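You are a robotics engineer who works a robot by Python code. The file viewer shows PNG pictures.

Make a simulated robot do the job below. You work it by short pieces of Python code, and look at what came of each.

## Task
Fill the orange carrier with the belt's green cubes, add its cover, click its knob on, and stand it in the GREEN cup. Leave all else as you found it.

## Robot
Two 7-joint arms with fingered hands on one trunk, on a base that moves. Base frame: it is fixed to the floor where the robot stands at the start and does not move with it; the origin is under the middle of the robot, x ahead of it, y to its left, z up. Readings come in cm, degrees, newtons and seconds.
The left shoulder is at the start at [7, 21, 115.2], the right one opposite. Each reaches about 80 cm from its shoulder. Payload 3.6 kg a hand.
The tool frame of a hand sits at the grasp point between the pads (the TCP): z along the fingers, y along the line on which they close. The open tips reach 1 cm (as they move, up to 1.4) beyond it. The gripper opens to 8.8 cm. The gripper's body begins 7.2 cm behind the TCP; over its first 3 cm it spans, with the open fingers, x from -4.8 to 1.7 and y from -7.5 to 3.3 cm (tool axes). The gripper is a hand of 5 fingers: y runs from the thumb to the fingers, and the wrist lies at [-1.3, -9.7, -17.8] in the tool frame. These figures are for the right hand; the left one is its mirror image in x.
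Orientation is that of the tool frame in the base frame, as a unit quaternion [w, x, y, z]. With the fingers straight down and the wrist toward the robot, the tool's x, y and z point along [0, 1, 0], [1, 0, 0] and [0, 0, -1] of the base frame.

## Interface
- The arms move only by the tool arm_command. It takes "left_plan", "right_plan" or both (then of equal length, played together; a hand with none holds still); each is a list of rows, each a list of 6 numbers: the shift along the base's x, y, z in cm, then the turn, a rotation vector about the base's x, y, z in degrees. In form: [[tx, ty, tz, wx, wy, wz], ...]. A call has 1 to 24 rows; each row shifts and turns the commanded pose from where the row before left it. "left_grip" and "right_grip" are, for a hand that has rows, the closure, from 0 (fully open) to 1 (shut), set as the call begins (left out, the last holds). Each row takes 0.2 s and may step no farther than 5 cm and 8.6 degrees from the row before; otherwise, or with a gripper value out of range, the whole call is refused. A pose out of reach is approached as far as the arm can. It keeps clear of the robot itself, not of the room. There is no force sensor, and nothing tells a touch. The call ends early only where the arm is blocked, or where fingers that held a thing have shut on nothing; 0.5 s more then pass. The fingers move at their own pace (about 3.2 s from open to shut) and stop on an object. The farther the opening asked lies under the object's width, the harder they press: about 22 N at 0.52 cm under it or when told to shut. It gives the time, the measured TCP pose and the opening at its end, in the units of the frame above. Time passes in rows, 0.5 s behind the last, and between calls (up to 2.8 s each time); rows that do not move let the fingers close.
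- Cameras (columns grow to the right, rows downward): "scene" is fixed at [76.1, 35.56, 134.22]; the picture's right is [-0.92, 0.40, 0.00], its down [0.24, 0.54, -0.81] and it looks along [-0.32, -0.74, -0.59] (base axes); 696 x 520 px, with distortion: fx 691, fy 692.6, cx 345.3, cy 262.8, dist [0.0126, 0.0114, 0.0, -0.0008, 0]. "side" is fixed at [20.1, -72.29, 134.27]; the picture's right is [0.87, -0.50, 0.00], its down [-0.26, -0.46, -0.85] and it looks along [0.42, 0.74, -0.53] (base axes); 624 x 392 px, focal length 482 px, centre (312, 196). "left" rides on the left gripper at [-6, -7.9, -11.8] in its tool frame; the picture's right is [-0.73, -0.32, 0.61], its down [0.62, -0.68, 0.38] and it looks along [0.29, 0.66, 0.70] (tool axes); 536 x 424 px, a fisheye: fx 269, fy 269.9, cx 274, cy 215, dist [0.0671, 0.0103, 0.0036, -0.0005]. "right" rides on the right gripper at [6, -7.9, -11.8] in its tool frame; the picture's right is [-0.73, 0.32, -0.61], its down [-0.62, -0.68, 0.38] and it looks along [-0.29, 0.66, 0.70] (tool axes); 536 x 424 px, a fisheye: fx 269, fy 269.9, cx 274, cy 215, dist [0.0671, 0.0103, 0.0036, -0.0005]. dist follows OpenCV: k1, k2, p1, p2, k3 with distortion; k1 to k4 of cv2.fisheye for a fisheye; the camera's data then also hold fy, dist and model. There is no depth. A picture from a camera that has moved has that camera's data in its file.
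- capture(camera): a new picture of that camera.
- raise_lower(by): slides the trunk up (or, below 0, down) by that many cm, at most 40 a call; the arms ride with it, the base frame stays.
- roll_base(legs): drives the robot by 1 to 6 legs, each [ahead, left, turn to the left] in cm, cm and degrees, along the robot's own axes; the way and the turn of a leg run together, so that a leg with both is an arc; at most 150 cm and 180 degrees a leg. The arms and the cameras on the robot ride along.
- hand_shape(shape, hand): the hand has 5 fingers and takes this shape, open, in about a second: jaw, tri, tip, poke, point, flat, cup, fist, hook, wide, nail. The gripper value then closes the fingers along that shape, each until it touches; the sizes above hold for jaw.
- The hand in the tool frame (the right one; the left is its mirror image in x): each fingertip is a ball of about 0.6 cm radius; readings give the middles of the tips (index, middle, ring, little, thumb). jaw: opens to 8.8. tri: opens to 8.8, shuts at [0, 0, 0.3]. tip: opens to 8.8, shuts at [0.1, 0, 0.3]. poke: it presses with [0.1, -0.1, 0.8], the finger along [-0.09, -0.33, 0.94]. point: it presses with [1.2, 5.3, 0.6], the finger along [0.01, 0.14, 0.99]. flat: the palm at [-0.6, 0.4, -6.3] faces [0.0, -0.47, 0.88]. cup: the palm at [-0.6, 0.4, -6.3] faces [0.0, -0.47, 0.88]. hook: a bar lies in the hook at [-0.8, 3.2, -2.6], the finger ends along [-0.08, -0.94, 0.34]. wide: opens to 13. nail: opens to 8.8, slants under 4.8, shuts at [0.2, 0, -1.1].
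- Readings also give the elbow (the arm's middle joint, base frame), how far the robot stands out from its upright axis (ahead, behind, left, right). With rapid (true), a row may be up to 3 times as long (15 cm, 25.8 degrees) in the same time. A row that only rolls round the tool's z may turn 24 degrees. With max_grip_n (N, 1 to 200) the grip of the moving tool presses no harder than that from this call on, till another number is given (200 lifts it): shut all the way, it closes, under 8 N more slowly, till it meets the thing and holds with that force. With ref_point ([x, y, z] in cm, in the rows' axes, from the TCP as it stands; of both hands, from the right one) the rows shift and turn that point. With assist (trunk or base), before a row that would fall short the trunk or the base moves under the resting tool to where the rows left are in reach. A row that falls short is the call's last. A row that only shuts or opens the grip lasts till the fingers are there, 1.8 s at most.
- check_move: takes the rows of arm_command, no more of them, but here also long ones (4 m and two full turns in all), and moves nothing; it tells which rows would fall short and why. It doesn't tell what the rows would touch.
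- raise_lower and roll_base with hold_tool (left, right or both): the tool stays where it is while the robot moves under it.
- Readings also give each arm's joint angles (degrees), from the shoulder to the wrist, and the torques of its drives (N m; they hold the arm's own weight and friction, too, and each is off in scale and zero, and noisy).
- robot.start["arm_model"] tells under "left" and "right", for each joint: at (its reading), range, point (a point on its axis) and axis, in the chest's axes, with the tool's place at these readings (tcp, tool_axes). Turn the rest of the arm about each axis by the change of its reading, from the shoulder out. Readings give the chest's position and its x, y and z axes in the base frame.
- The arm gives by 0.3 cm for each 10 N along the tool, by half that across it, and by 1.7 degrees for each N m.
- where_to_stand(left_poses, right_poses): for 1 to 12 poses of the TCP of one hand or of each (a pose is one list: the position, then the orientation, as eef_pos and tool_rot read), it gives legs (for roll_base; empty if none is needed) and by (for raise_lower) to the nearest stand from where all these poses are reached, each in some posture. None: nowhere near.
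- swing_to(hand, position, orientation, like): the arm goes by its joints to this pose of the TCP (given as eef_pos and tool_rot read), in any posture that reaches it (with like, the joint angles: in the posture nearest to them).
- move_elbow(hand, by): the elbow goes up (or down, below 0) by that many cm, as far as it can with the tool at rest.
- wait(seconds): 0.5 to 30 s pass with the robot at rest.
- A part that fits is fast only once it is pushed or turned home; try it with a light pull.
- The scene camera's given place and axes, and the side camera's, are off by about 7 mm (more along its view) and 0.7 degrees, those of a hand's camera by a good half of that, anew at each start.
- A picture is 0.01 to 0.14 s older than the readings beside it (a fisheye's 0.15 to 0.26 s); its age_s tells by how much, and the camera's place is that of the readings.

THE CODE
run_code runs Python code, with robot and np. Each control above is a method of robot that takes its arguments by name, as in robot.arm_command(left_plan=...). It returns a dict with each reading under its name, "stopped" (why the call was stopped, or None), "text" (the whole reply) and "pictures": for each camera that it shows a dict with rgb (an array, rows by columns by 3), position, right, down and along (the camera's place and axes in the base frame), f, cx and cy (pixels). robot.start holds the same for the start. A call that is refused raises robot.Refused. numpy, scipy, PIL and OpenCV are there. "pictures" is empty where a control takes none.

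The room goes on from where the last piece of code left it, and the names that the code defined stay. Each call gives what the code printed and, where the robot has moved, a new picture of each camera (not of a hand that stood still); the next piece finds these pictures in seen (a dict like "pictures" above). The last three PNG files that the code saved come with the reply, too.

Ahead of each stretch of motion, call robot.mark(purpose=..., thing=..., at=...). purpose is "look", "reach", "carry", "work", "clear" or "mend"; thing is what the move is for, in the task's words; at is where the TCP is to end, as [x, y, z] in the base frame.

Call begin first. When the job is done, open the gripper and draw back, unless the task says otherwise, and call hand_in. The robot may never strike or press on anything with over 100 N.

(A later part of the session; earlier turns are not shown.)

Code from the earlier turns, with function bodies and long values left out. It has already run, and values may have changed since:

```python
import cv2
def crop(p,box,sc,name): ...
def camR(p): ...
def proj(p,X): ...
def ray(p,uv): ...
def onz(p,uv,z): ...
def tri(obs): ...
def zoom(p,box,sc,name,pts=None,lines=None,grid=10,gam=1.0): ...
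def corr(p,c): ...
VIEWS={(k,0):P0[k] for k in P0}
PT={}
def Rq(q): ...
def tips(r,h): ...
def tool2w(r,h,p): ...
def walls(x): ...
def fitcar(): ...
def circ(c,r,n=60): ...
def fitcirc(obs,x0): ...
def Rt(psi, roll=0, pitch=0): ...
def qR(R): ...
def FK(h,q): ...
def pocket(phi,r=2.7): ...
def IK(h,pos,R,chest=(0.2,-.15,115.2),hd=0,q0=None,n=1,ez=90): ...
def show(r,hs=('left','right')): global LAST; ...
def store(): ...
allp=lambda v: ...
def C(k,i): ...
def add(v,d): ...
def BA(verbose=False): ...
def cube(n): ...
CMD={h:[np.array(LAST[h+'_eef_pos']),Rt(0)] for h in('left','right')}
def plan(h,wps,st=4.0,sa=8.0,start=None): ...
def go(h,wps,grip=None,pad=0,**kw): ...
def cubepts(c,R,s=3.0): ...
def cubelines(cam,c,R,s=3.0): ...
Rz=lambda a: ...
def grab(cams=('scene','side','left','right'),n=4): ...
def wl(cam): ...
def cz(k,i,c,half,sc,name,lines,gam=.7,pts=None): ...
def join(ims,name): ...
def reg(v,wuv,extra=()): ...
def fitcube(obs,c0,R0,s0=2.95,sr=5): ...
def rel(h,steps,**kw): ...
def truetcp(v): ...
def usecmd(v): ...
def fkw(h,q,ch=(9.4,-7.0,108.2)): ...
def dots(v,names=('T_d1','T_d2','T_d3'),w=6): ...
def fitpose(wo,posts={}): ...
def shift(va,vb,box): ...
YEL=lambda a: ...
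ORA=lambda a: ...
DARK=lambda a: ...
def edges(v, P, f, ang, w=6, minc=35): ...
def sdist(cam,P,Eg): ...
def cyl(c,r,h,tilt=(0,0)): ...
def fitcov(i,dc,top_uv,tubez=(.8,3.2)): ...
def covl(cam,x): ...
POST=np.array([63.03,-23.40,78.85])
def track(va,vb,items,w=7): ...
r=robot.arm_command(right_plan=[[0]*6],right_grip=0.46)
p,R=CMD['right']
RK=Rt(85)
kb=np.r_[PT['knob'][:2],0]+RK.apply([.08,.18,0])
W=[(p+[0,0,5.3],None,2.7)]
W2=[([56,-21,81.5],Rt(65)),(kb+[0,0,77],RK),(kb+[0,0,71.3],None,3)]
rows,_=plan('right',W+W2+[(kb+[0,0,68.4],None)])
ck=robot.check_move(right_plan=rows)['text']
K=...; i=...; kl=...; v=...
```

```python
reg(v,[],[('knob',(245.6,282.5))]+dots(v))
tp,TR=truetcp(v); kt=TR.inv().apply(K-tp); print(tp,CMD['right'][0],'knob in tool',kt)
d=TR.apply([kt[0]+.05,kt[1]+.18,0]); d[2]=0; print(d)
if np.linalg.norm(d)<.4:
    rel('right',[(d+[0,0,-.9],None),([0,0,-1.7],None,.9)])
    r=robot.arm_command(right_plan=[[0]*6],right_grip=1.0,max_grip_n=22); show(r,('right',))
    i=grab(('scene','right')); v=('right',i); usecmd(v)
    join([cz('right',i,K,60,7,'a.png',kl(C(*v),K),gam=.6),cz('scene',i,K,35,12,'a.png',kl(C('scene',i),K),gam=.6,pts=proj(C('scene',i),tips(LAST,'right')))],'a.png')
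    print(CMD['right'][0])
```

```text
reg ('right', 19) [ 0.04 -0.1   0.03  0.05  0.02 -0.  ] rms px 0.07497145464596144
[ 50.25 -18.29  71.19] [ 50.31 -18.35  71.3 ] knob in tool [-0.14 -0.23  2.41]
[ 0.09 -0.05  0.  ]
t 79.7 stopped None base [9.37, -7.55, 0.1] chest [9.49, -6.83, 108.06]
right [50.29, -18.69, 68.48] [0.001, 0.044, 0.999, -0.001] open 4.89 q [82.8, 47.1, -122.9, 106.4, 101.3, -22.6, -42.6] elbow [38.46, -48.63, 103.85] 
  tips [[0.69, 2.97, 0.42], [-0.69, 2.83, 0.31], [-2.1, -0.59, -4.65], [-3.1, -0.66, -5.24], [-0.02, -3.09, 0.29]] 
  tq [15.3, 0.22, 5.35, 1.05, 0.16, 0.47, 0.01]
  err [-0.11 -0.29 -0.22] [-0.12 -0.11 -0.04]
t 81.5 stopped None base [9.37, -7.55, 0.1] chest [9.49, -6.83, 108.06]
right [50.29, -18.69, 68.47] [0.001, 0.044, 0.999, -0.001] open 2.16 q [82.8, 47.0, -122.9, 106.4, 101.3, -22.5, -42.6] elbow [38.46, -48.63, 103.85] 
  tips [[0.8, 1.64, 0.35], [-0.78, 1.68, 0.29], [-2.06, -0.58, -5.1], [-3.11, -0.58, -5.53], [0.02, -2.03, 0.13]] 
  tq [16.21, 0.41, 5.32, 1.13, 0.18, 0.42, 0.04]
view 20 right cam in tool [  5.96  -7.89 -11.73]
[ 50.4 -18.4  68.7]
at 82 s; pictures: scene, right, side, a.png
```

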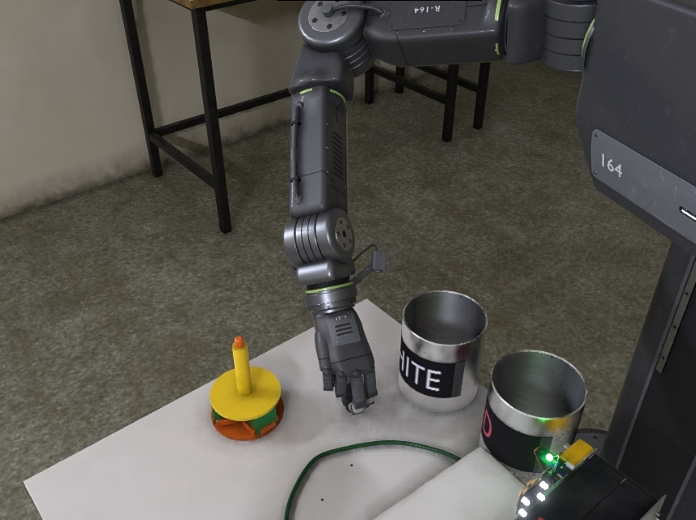

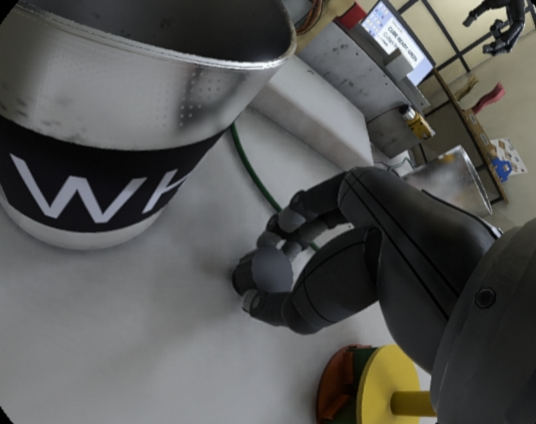

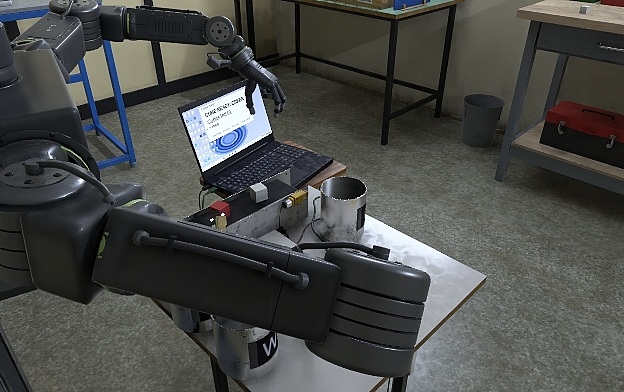

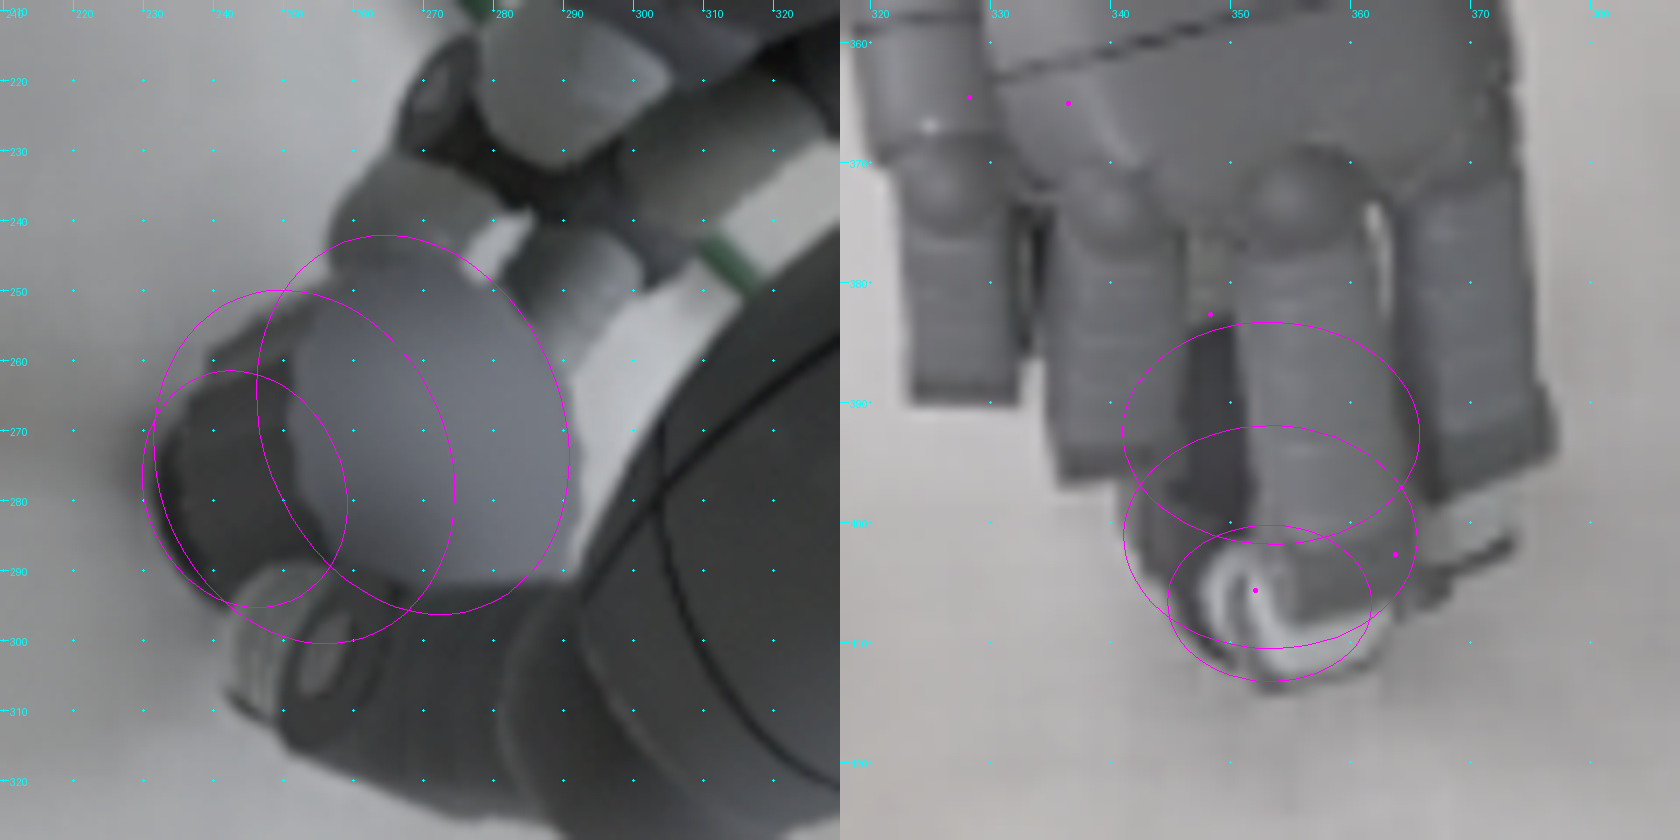

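```python
robot.mark(purpose='carry',thing='knob',at=[63.2,-23.2,81.7])
p=CMD['right'][0]; RP=Rt(15)
W=[(p+[0,0,4],None,2),([54,-19.8,80.5],Rt(58)),([59.5,-22,83],Rt(28)),([63.27,-23.2,83],RP,2.2),([63.27,-23.2,81.9],None)]
rows,_=plan('right',W+[([63.2,-23.2,79],None)]); ck=robot.check_move(right_plan=rows)['text']; print(len(rows),ck)
if 'every row is in reach' in ck:
    go('right',W)
    i=grab(); v=('right',i); usecmd(v)
    K=np.array([63.05,-23.4,82.0])
    kl=lambda cam,K:[proj(cam,circ(K,1.52)),proj(cam,circ(K-[0,0,1.5],1.52)),proj(cam,circ(K-[0,0,2.65],1.08))]
    zoom(VIEWS[v],(130,225,310,360),8,'a.png',lines=kl(C(*v),K)+[proj(C(*v),circ([*POST[:2],69.85],4.37)),proj(C(*v),circ([*POST[:2],77.7],.88))],gam=.6)
    join([cz(k,i,K-[0,0,2],h,s,'b.png',kl(C(k,i),K),gam=.6,pts=proj(C(k,i),POST)) for k,h,s in[('scene',28,15),('side',28,15)]],'b.png')
```

```text
14 every row is in reach
right fingertips at the last pose, as now bent (base frame): [[64.4, -22.2, 78.5], [64.9, -23.7, 78.5], [63.0, -25.5, 83.9], [63.2, -26.5, 84.4], [61.2, -23.9, 78.6]]
t 84.8 stopped None base [9.37, -7.55, 0.1] chest [9.37, -6.89, 108.2]
right [63.08, -23.5, 81.73] [0.0, 0.609, 0.794, -0.001] open 2.02 q [93.6, 50.5, -110.7, 111.0, 51.3, -50.2, 62.9] elbow [37.74, -49.81, 108.48] 
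  tips [[0.82, 1.53, 0.28], [-0.71, 1.67, 0.34], [-2.1, -0.33, -5.49], [-3.12, -0.5, -5.8], [0.02, -2.03, 0.13]] 
  tq [16.57, -0.55, 6.39, 0.46, -0.48, 0.32, 0.08]
  err [-0.19 -0.3  -0.17] [-0.09  0.07  0.02]
view 21 left cam in tool [ -5.78  -8.02 -11.9 ]
view 21 right cam in tool [  5.79  -8.01 -11.65]
at 85 s; pictures: scene, right, side, a.png, b.png
```

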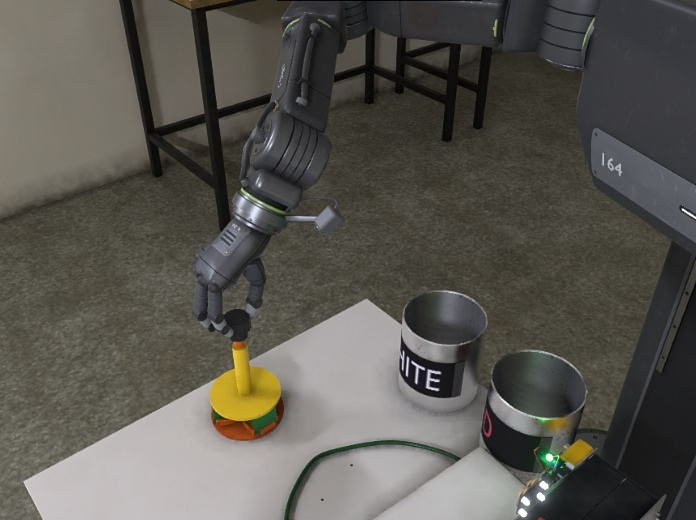

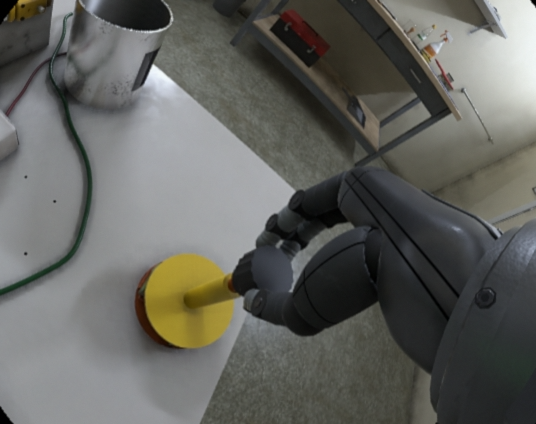

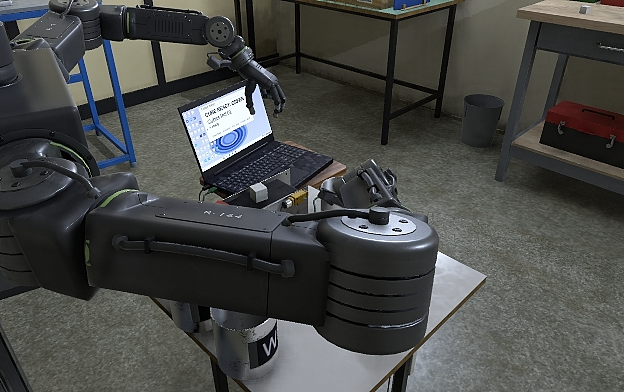

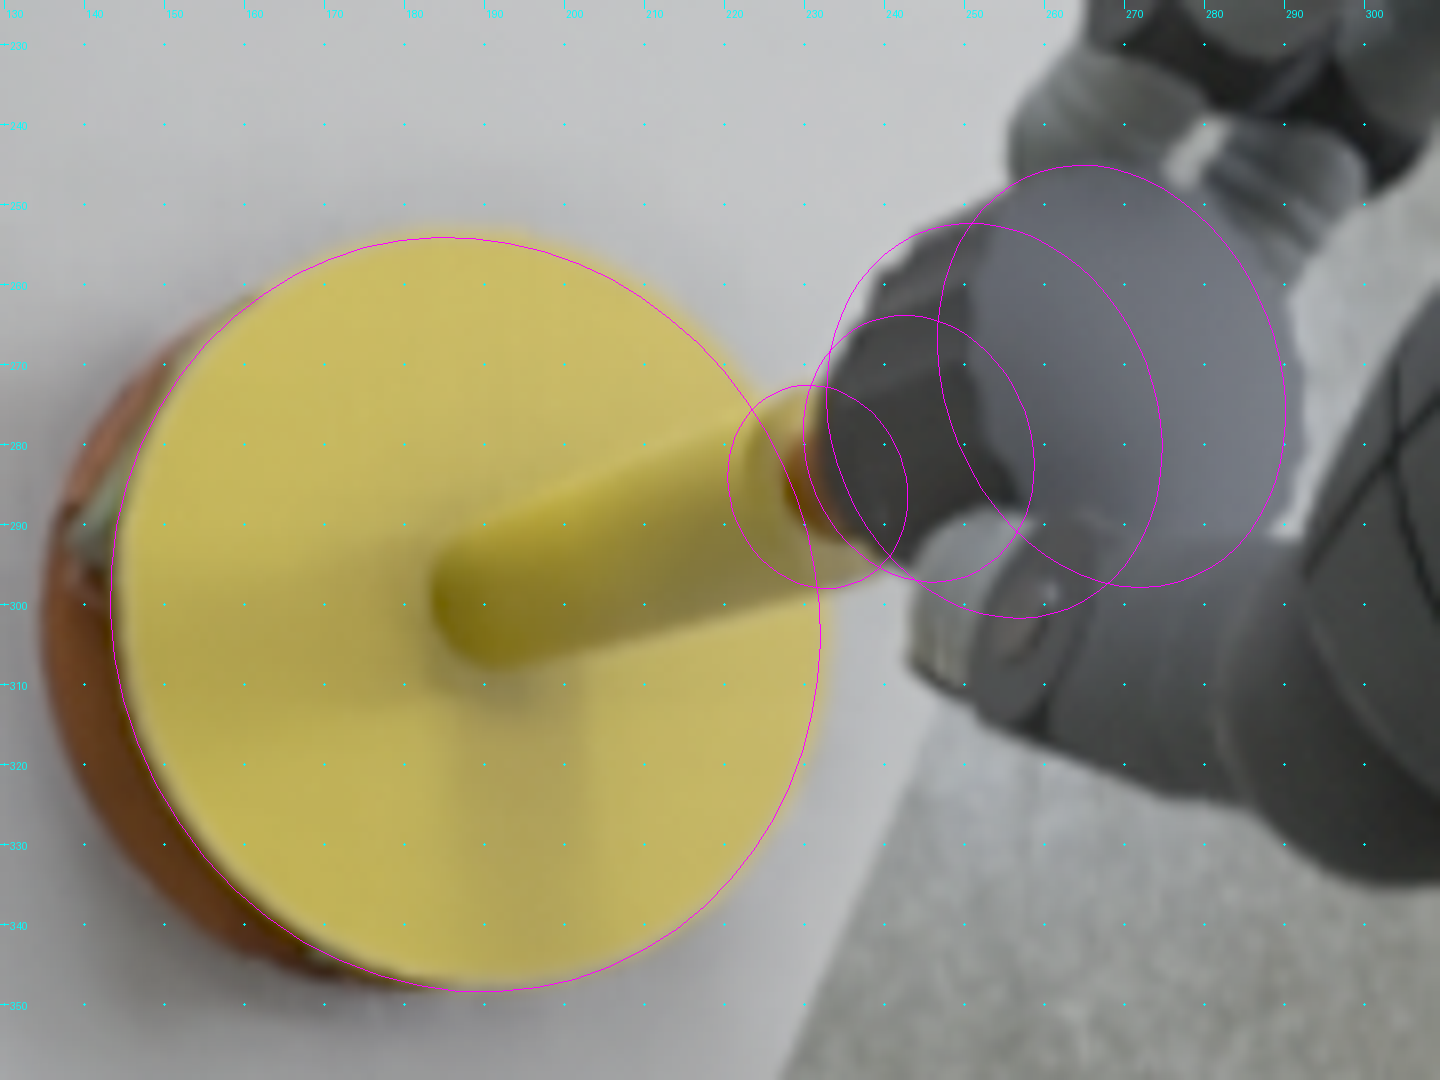

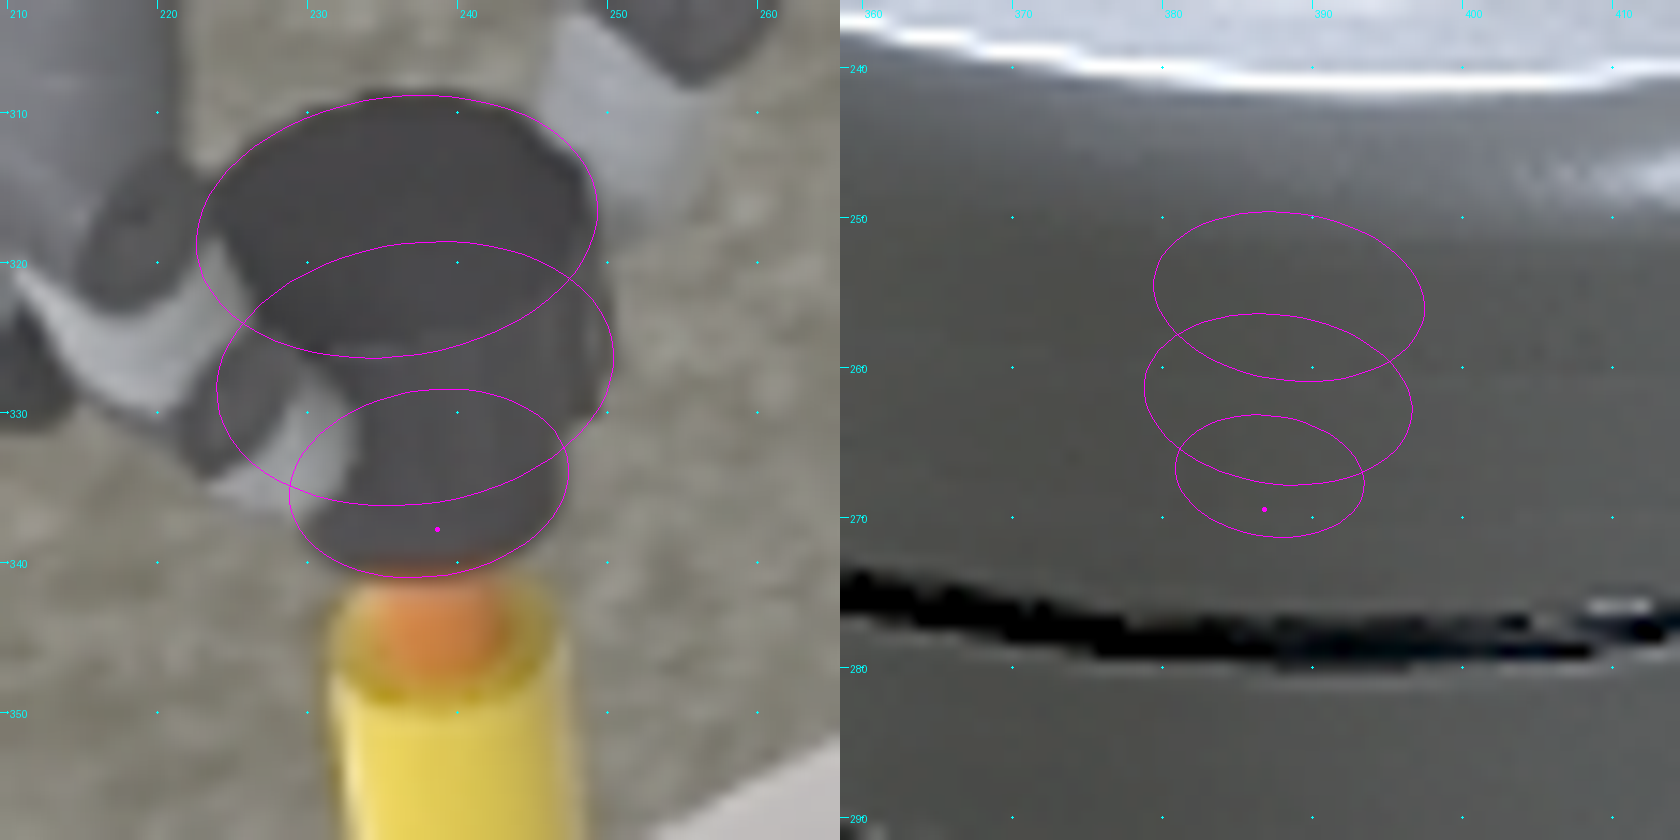

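```python
robot.mark(purpose='work',thing='knob',at=[63.2,-23.25,79.6])
tq0=np.array(LAST['right_joint torques'])
def force(r,h='right',t0=None):
    q=np.array(r[h+'_joint angles']); J=np.array([(FK(h,q+np.eye(7)[k]*.1)[0]-FK(h,q)[0])/np.radians(.1)/100 for k in range(7)])
    dt=np.array(r[h+'_joint torques'])-(tq0 if t0 is None else t0); w=1/np.array([.5,.5,.2,.2,.07,.07,.05])
    return -np.linalg.lstsq(J*w[:,None],dt*w,rcond=None)[0]
rel('right',[([-.03,-.04,-.25],None),([0,0,-1.35],None,.28)])
print('F on hand',force(LAST))
def knobview(K):
    i=grab(('scene','right'),3); v=('right',i); usecmd(v)
    join([zoom(VIEWS[v],(195,225,310,330),7,'a.png',gam=.6),zoom(VIEWS[('scene',i)],(210,305,266,361),14,'a.png',gam=.6,lines=kl(C('scene',i),K))],'a.png')
    print(shift(('scene',19),('scene',i),(205,402,290,445)))
    return i
i=knobview(np.array([63.05,-23.4,80.4]))
```

```text
t 86.6 stopped None base [9.37, -7.55, 0.1] chest [9.36, -6.89, 108.2]
right [63.13, -23.36, 80.15] [0.0, 0.608, 0.794, -0.001] open 2.16 q [91.4, 49.9, -110.8, 110.0, 48.9, -49.2, 64.0] elbow [37.94, -49.73, 107.45] 
  tips [[0.76, 1.5, 0.3], [-0.85, 1.61, 0.23], [-2.1, -0.33, -5.49], [-3.12, -0.5, -5.8], [0.14, -2.02, 0.28]] 
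  tq [15.27, -0.48, 5.43, 0.47, -0.27, 0.23, 0.08]
  err [-0.11 -0.12 -0.15] [-0.09  0.07  0.11]
F on hand [ 0.15 -0.2   2.58]
view 22 right cam in tool [  5.84  -7.96 -11.63]
(array([ 0.18, -0.04], dtype=float32), 0.9995284307489898)
at 87 s; pictures: scene, right, side, a.png
```

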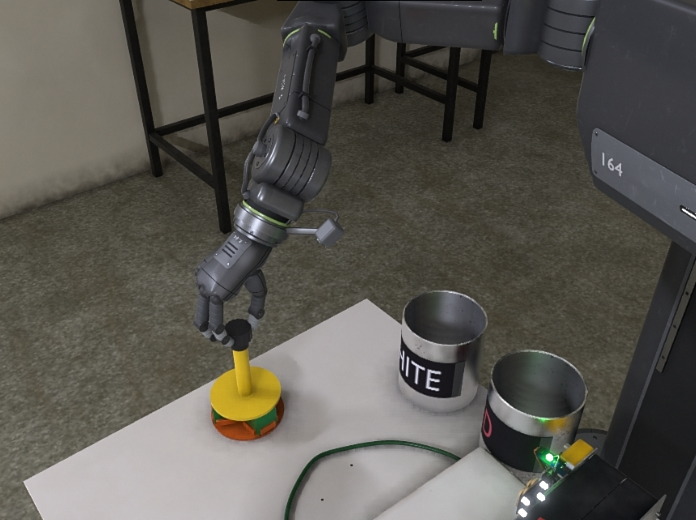

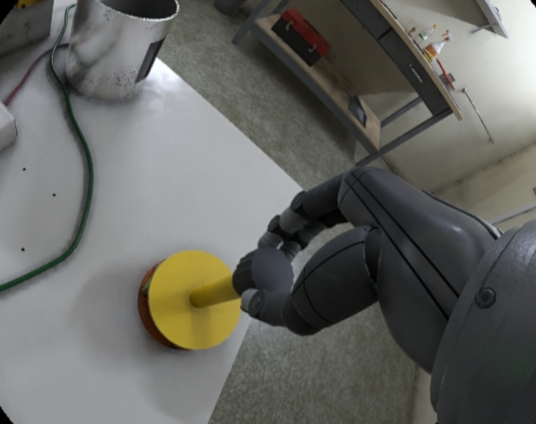

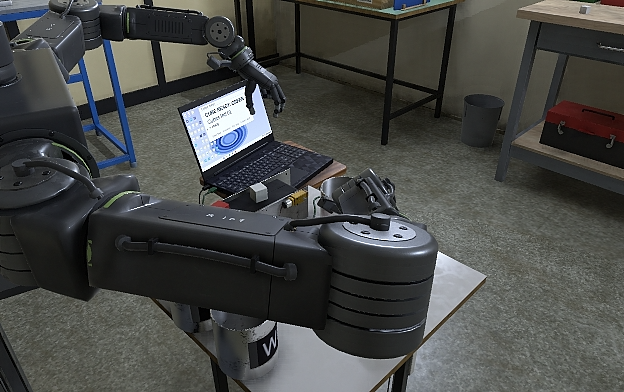

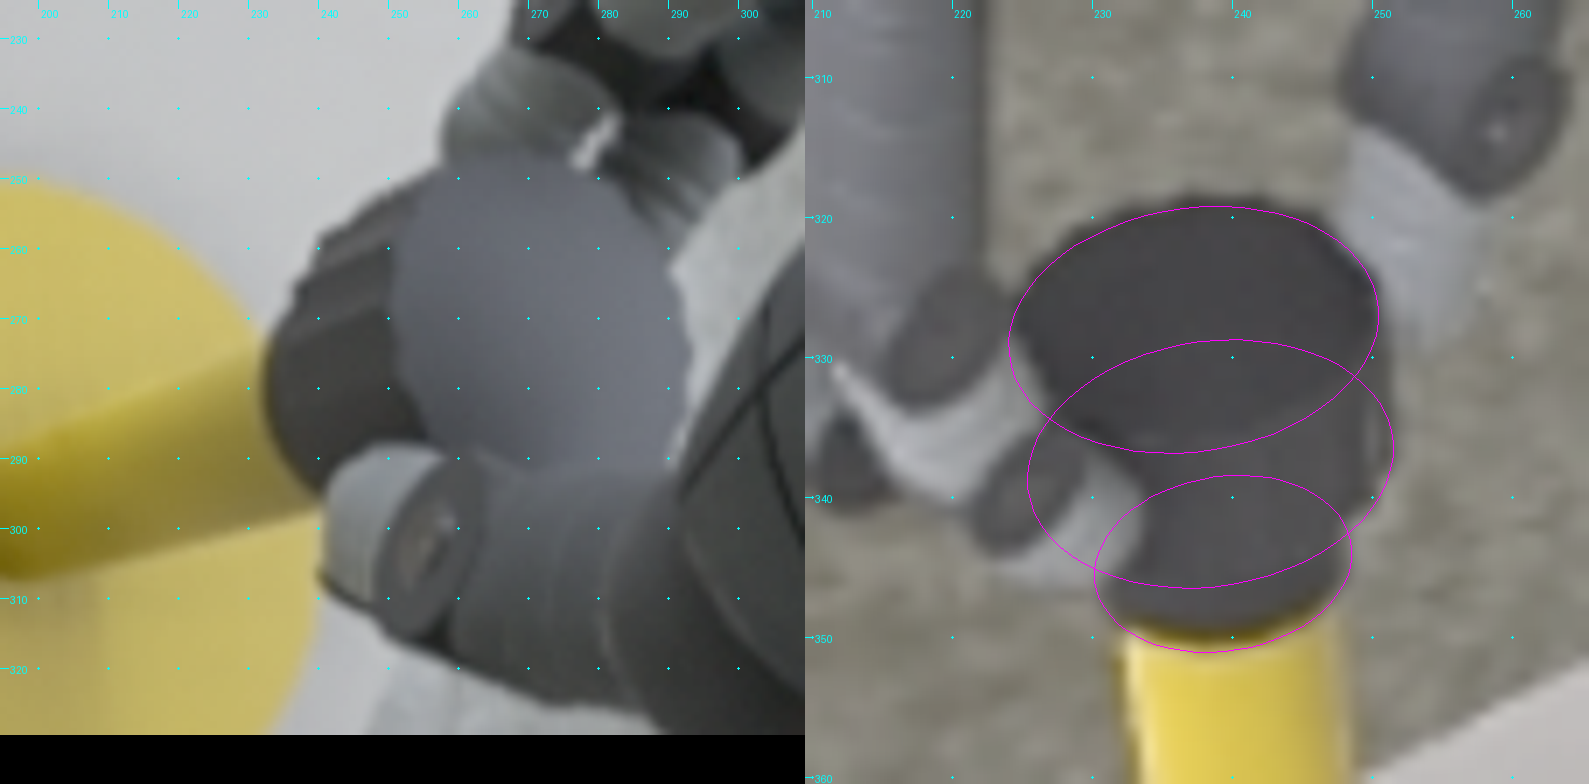

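```python
rel('right',[([0,0,-.5],None,.17)])
print('F on hand',force(LAST))
i=knobview(np.array([63.05,-23.4,80.4]))
```

```text
t 87.6 stopped None base [9.37, -7.55, 0.1] chest [9.3, -6.95, 108.3]
right [63.19, -23.38, 80.01] [0.002, 0.608, 0.794, 0.0] open 2.07 q [91.0, 49.7, -110.7, 109.6, 48.6, -49.0, 64.1] elbow [38.0, -49.94, 107.78] 
  tips [[0.76, 1.5, 0.3], [-0.65, 1.49, 0.31], [-2.1, -0.33, -5.49], [-3.12, -0.5, -5.8], [0.14, -2.13, 0.16]] 
  tq [9.87, -0.61, 2.14, 0.11, 0.41, -0.16, -0.12]
  err [-0.05 -0.14  0.21] [-0.14 -0.18  0.11]
F on hand [ 0.   -0.54 12.18]
view 23 right cam in tool [  5.84  -7.97 -11.81]
(array([0.18, 0.04], dtype=float32), 0.9993714253142733)
at 88 s; pictures: scene, side, a.png
```

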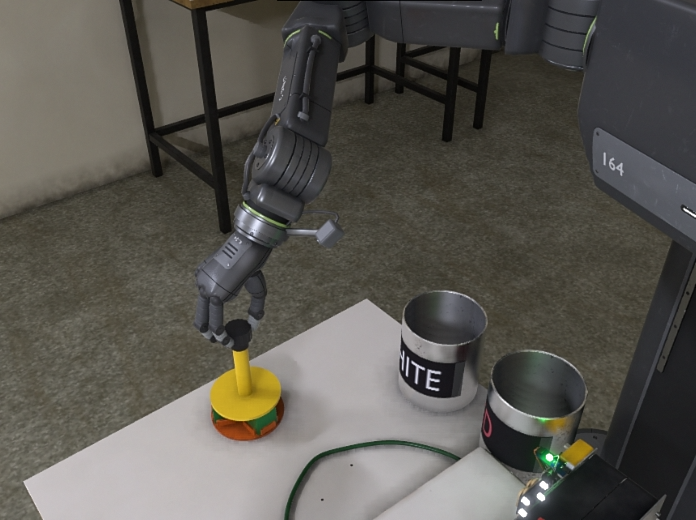

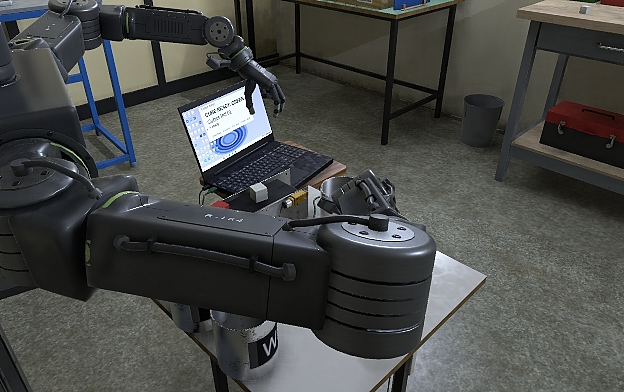

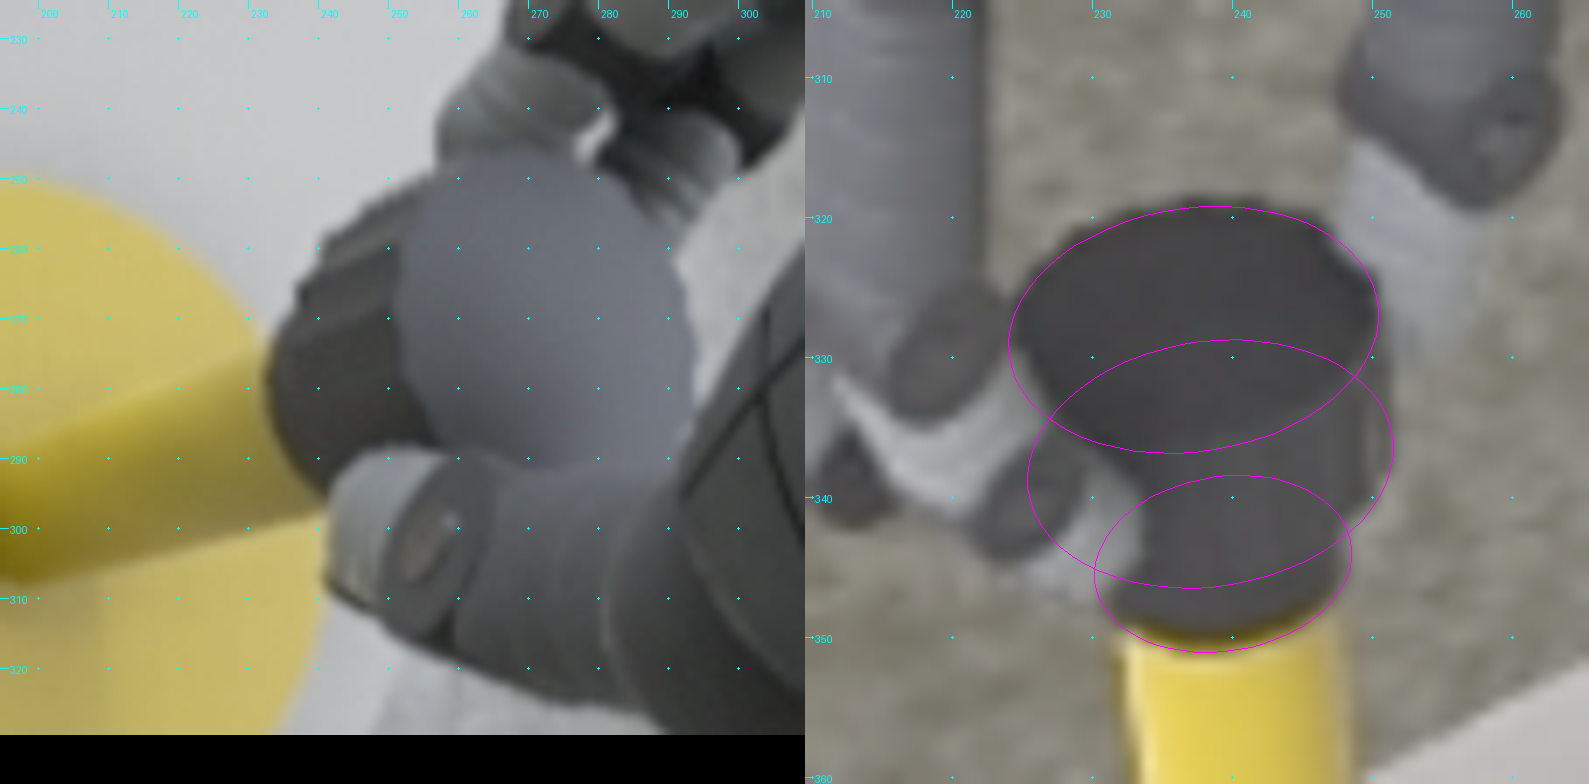

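```python
rel('right',[([0,0,-.45],None,.15)])
print('F on hand',force(LAST))
i=knobview(np.array([63.05,-23.4,80.4]))
def shiftg(va,vb,box):
    f=lambda v:VIEWS[v]['rgb'][box[1]:box[3],box[0]:box[2]].astype(np.float32).mean(2)
    w=np.eye(2,3,dtype=np.float32); cc,w=cv2.findTransformECC(f(va),f(vb),w,cv2.MOTION_TRANSLATION); return w[:,2],cc
for j in(23,24): print(shiftg(('scene',22),('scene',j),(226,312,246,330)),shiftg(('scene',22),('scene',j),(234,335,256,358)))
```

```text
t 88.8 stopped None base [9.37, -7.55, 0.1] chest [9.2, -6.94, 108.29]
right [63.16, -23.18, 79.91] [0.003, 0.608, 0.794, 0.001] open 2.13 q [92.1, 49.2, -112.3, 109.4, 48.4, -48.1, 65.1] elbow [38.37, -49.39, 108.13] 
  tips [[0.76, 1.5, 0.3], [-0.7, 1.6, 0.17], [-2.1, -0.33, -5.49], [-3.12, -0.5, -5.8], [0.02, -2.09, 0.18]] 
  tq [5.65, -1.58, -0.36, 0.87, 1.03, -0.05, -0.02]
  err [-0.08  0.06  0.56] [-0.12 -0.34  0.11]
F on hand [-0.09 -3.26 20.36]
view 24 right cam in tool [  5.68  -8.01 -11.76]
(array([0.22, 0.17], dtype=float32), 0.999238278301057)
(array([0.02, 0.23], dtype=float32), 0.9983997838193805) (array([-0.21,  0.21], dtype=float32), 0.9823231067732245)
(array([0.16, 0.43], dtype=float32), 0.9942131845802752) (array([-0.37,  0.4 ], dtype=float32), 0.9339697043531319)
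at 89 s; pictures: scene, side, a.png
```

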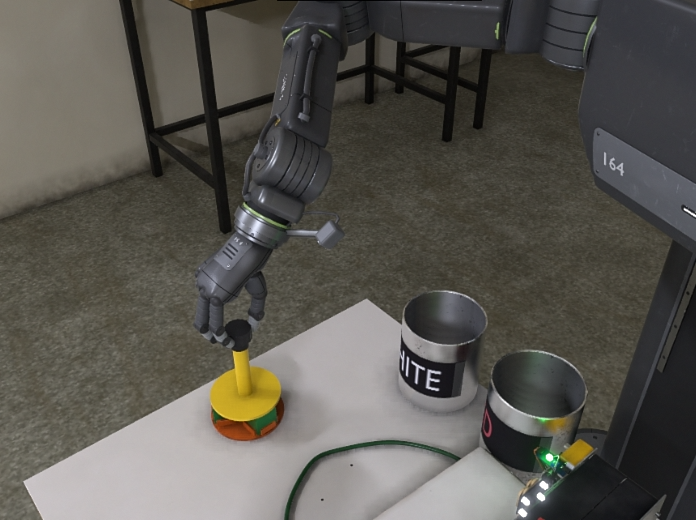

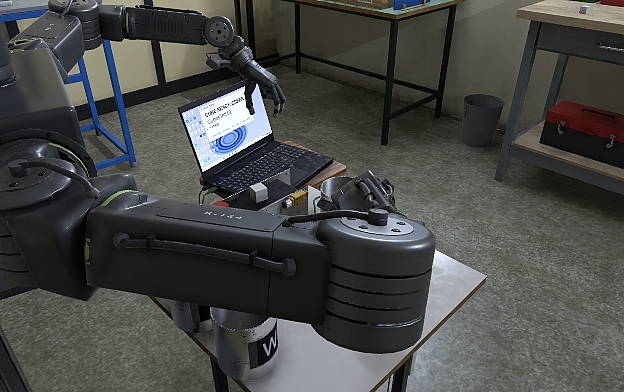

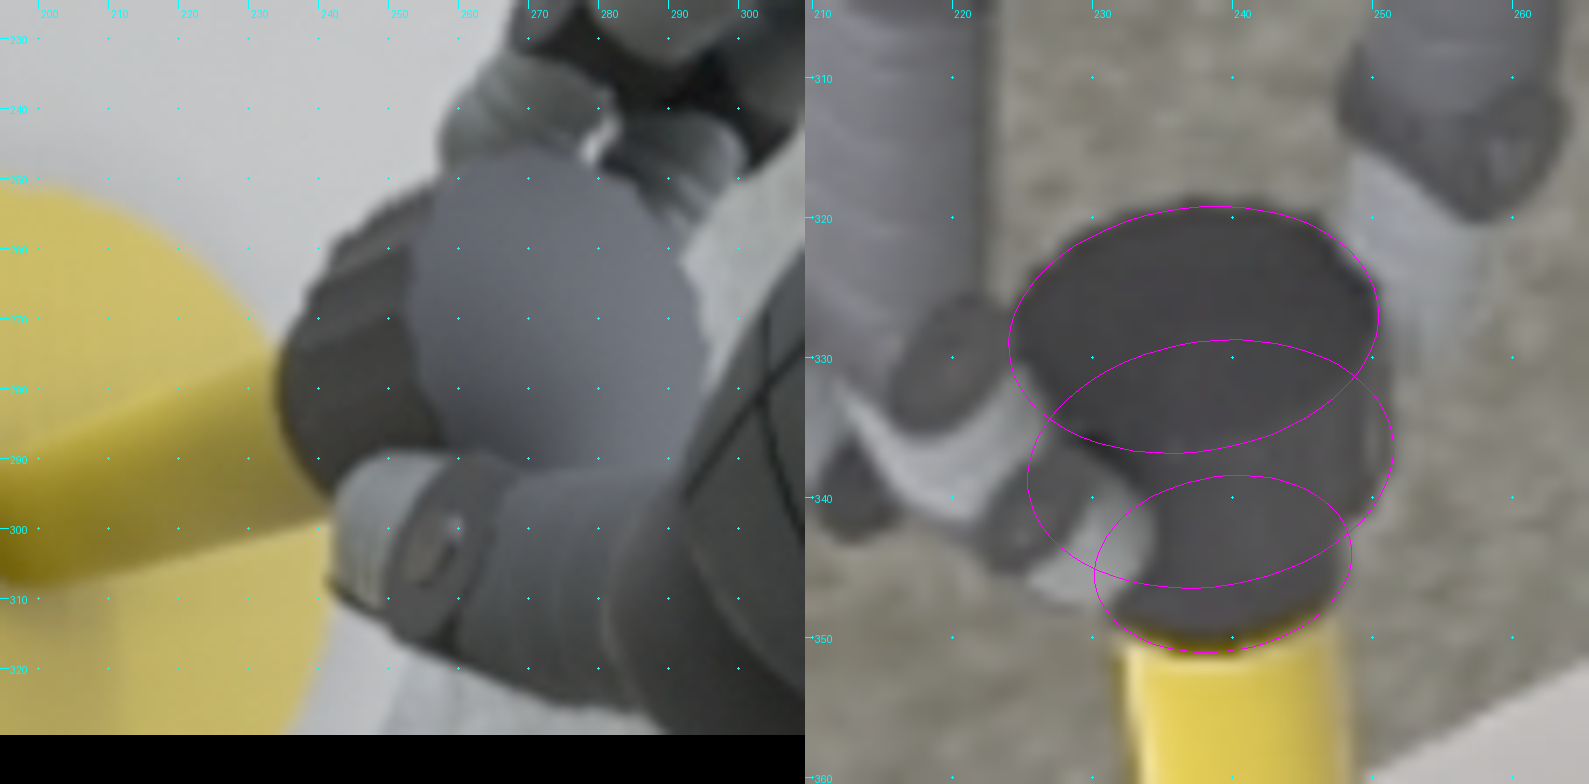

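```python
robot.mark(purpose='work',thing='knob',at=[63.2,-23.25,80.8])
rel('right',[([0,0,1.6],None,.4)])
print('F on hand',force(LAST))
i=grab(); usecmd(('right',i))
join([zoom(VIEWS[('scene',j)],(195,295,295,450),6,'a.png',gam=.8) for j in(24,i)]+[zoom(VIEWS[('right',i)],(130,225,310,360),3,'a.png',gam=.7)],'a.png')
print(shift(('scene',24),('scene',i),(200,360,295,450)),shiftg(('scene',24),('scene',i),(228,305,246,330)))
for j in(17,21): reg(('right',j),[],dots(('right',j)))
reg(('left',i),[],dots(('left',i))+[('T_far',(328.7,61.5))])
CUP=np.array([72.41,4.84,77.9,5.1])
cupl=lambda cam:[proj(cam,circ(CUP[:3],CUP[3]))]
join([cz('right',15,CUP[:3],45,9,'b.png',None,gam=.8),cz('left',i,CUP[:3],45,9,'b.png',None,gam=.8)],'b.png')
join([cz('side',0,CUP[:3],30,14,'c.png',None,gam=.8),cz('right',17,CUP[:3],45,9,'c.png',None,gam=.8)],'c.png')
```

```text
t 90.2 stopped None base [9.37, -7.55, 0.1] chest [9.51, -7.04, 108.19]
right [63.26, -23.49, 80.75] [-0.001, 0.608, 0.794, -0.001] open 2.13 q [93.2, 49.8, -111.9, 110.4, 49.9, -49.1, 64.2] elbow [37.98, -49.6, 108.45] 
  tips [[0.83, 1.45, 0.28], [-0.77, 1.8, 0.35], [-2.1, -0.33, -5.49], [-3.12, -0.5, -5.8], [0.02, -2.09, 0.18]] 
  tq [18.79, 0.24, 6.85, 0.2, -0.41, 0.46, 0.02]
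  err [ 0.02 -0.25 -0.2 ] [-0.02  0.16  0.11]
F on hand [ 0.56  0.32 -2.13]
view 25 left cam in tool [ -5.91  -8.02 -11.74]
view 25 right cam in tool [  5.92  -8.05 -11.62]
(array([ 0.89, -2.62], dtype=float32), 0.9871245912749813) (array([-0.69, -3.45], dtype=float32), 0.9368956316947505)
reg ('right', 17) [-0.03 -0.03 -0.02  0.01 -0.03  0.03] rms px 0.1327457909803593
reg ('right', 21) [-0.01  0.02 -0.02 -0.03 -0.    0.01] rms px 0.14604694488339282
reg ('left', 25) [ 0.03  0.02 -0.07  0.03  0.05  0.07] rms px 2.5518755076765007
at 91 s; pictures: scene, right, side, a.png, b.png, c.png
```

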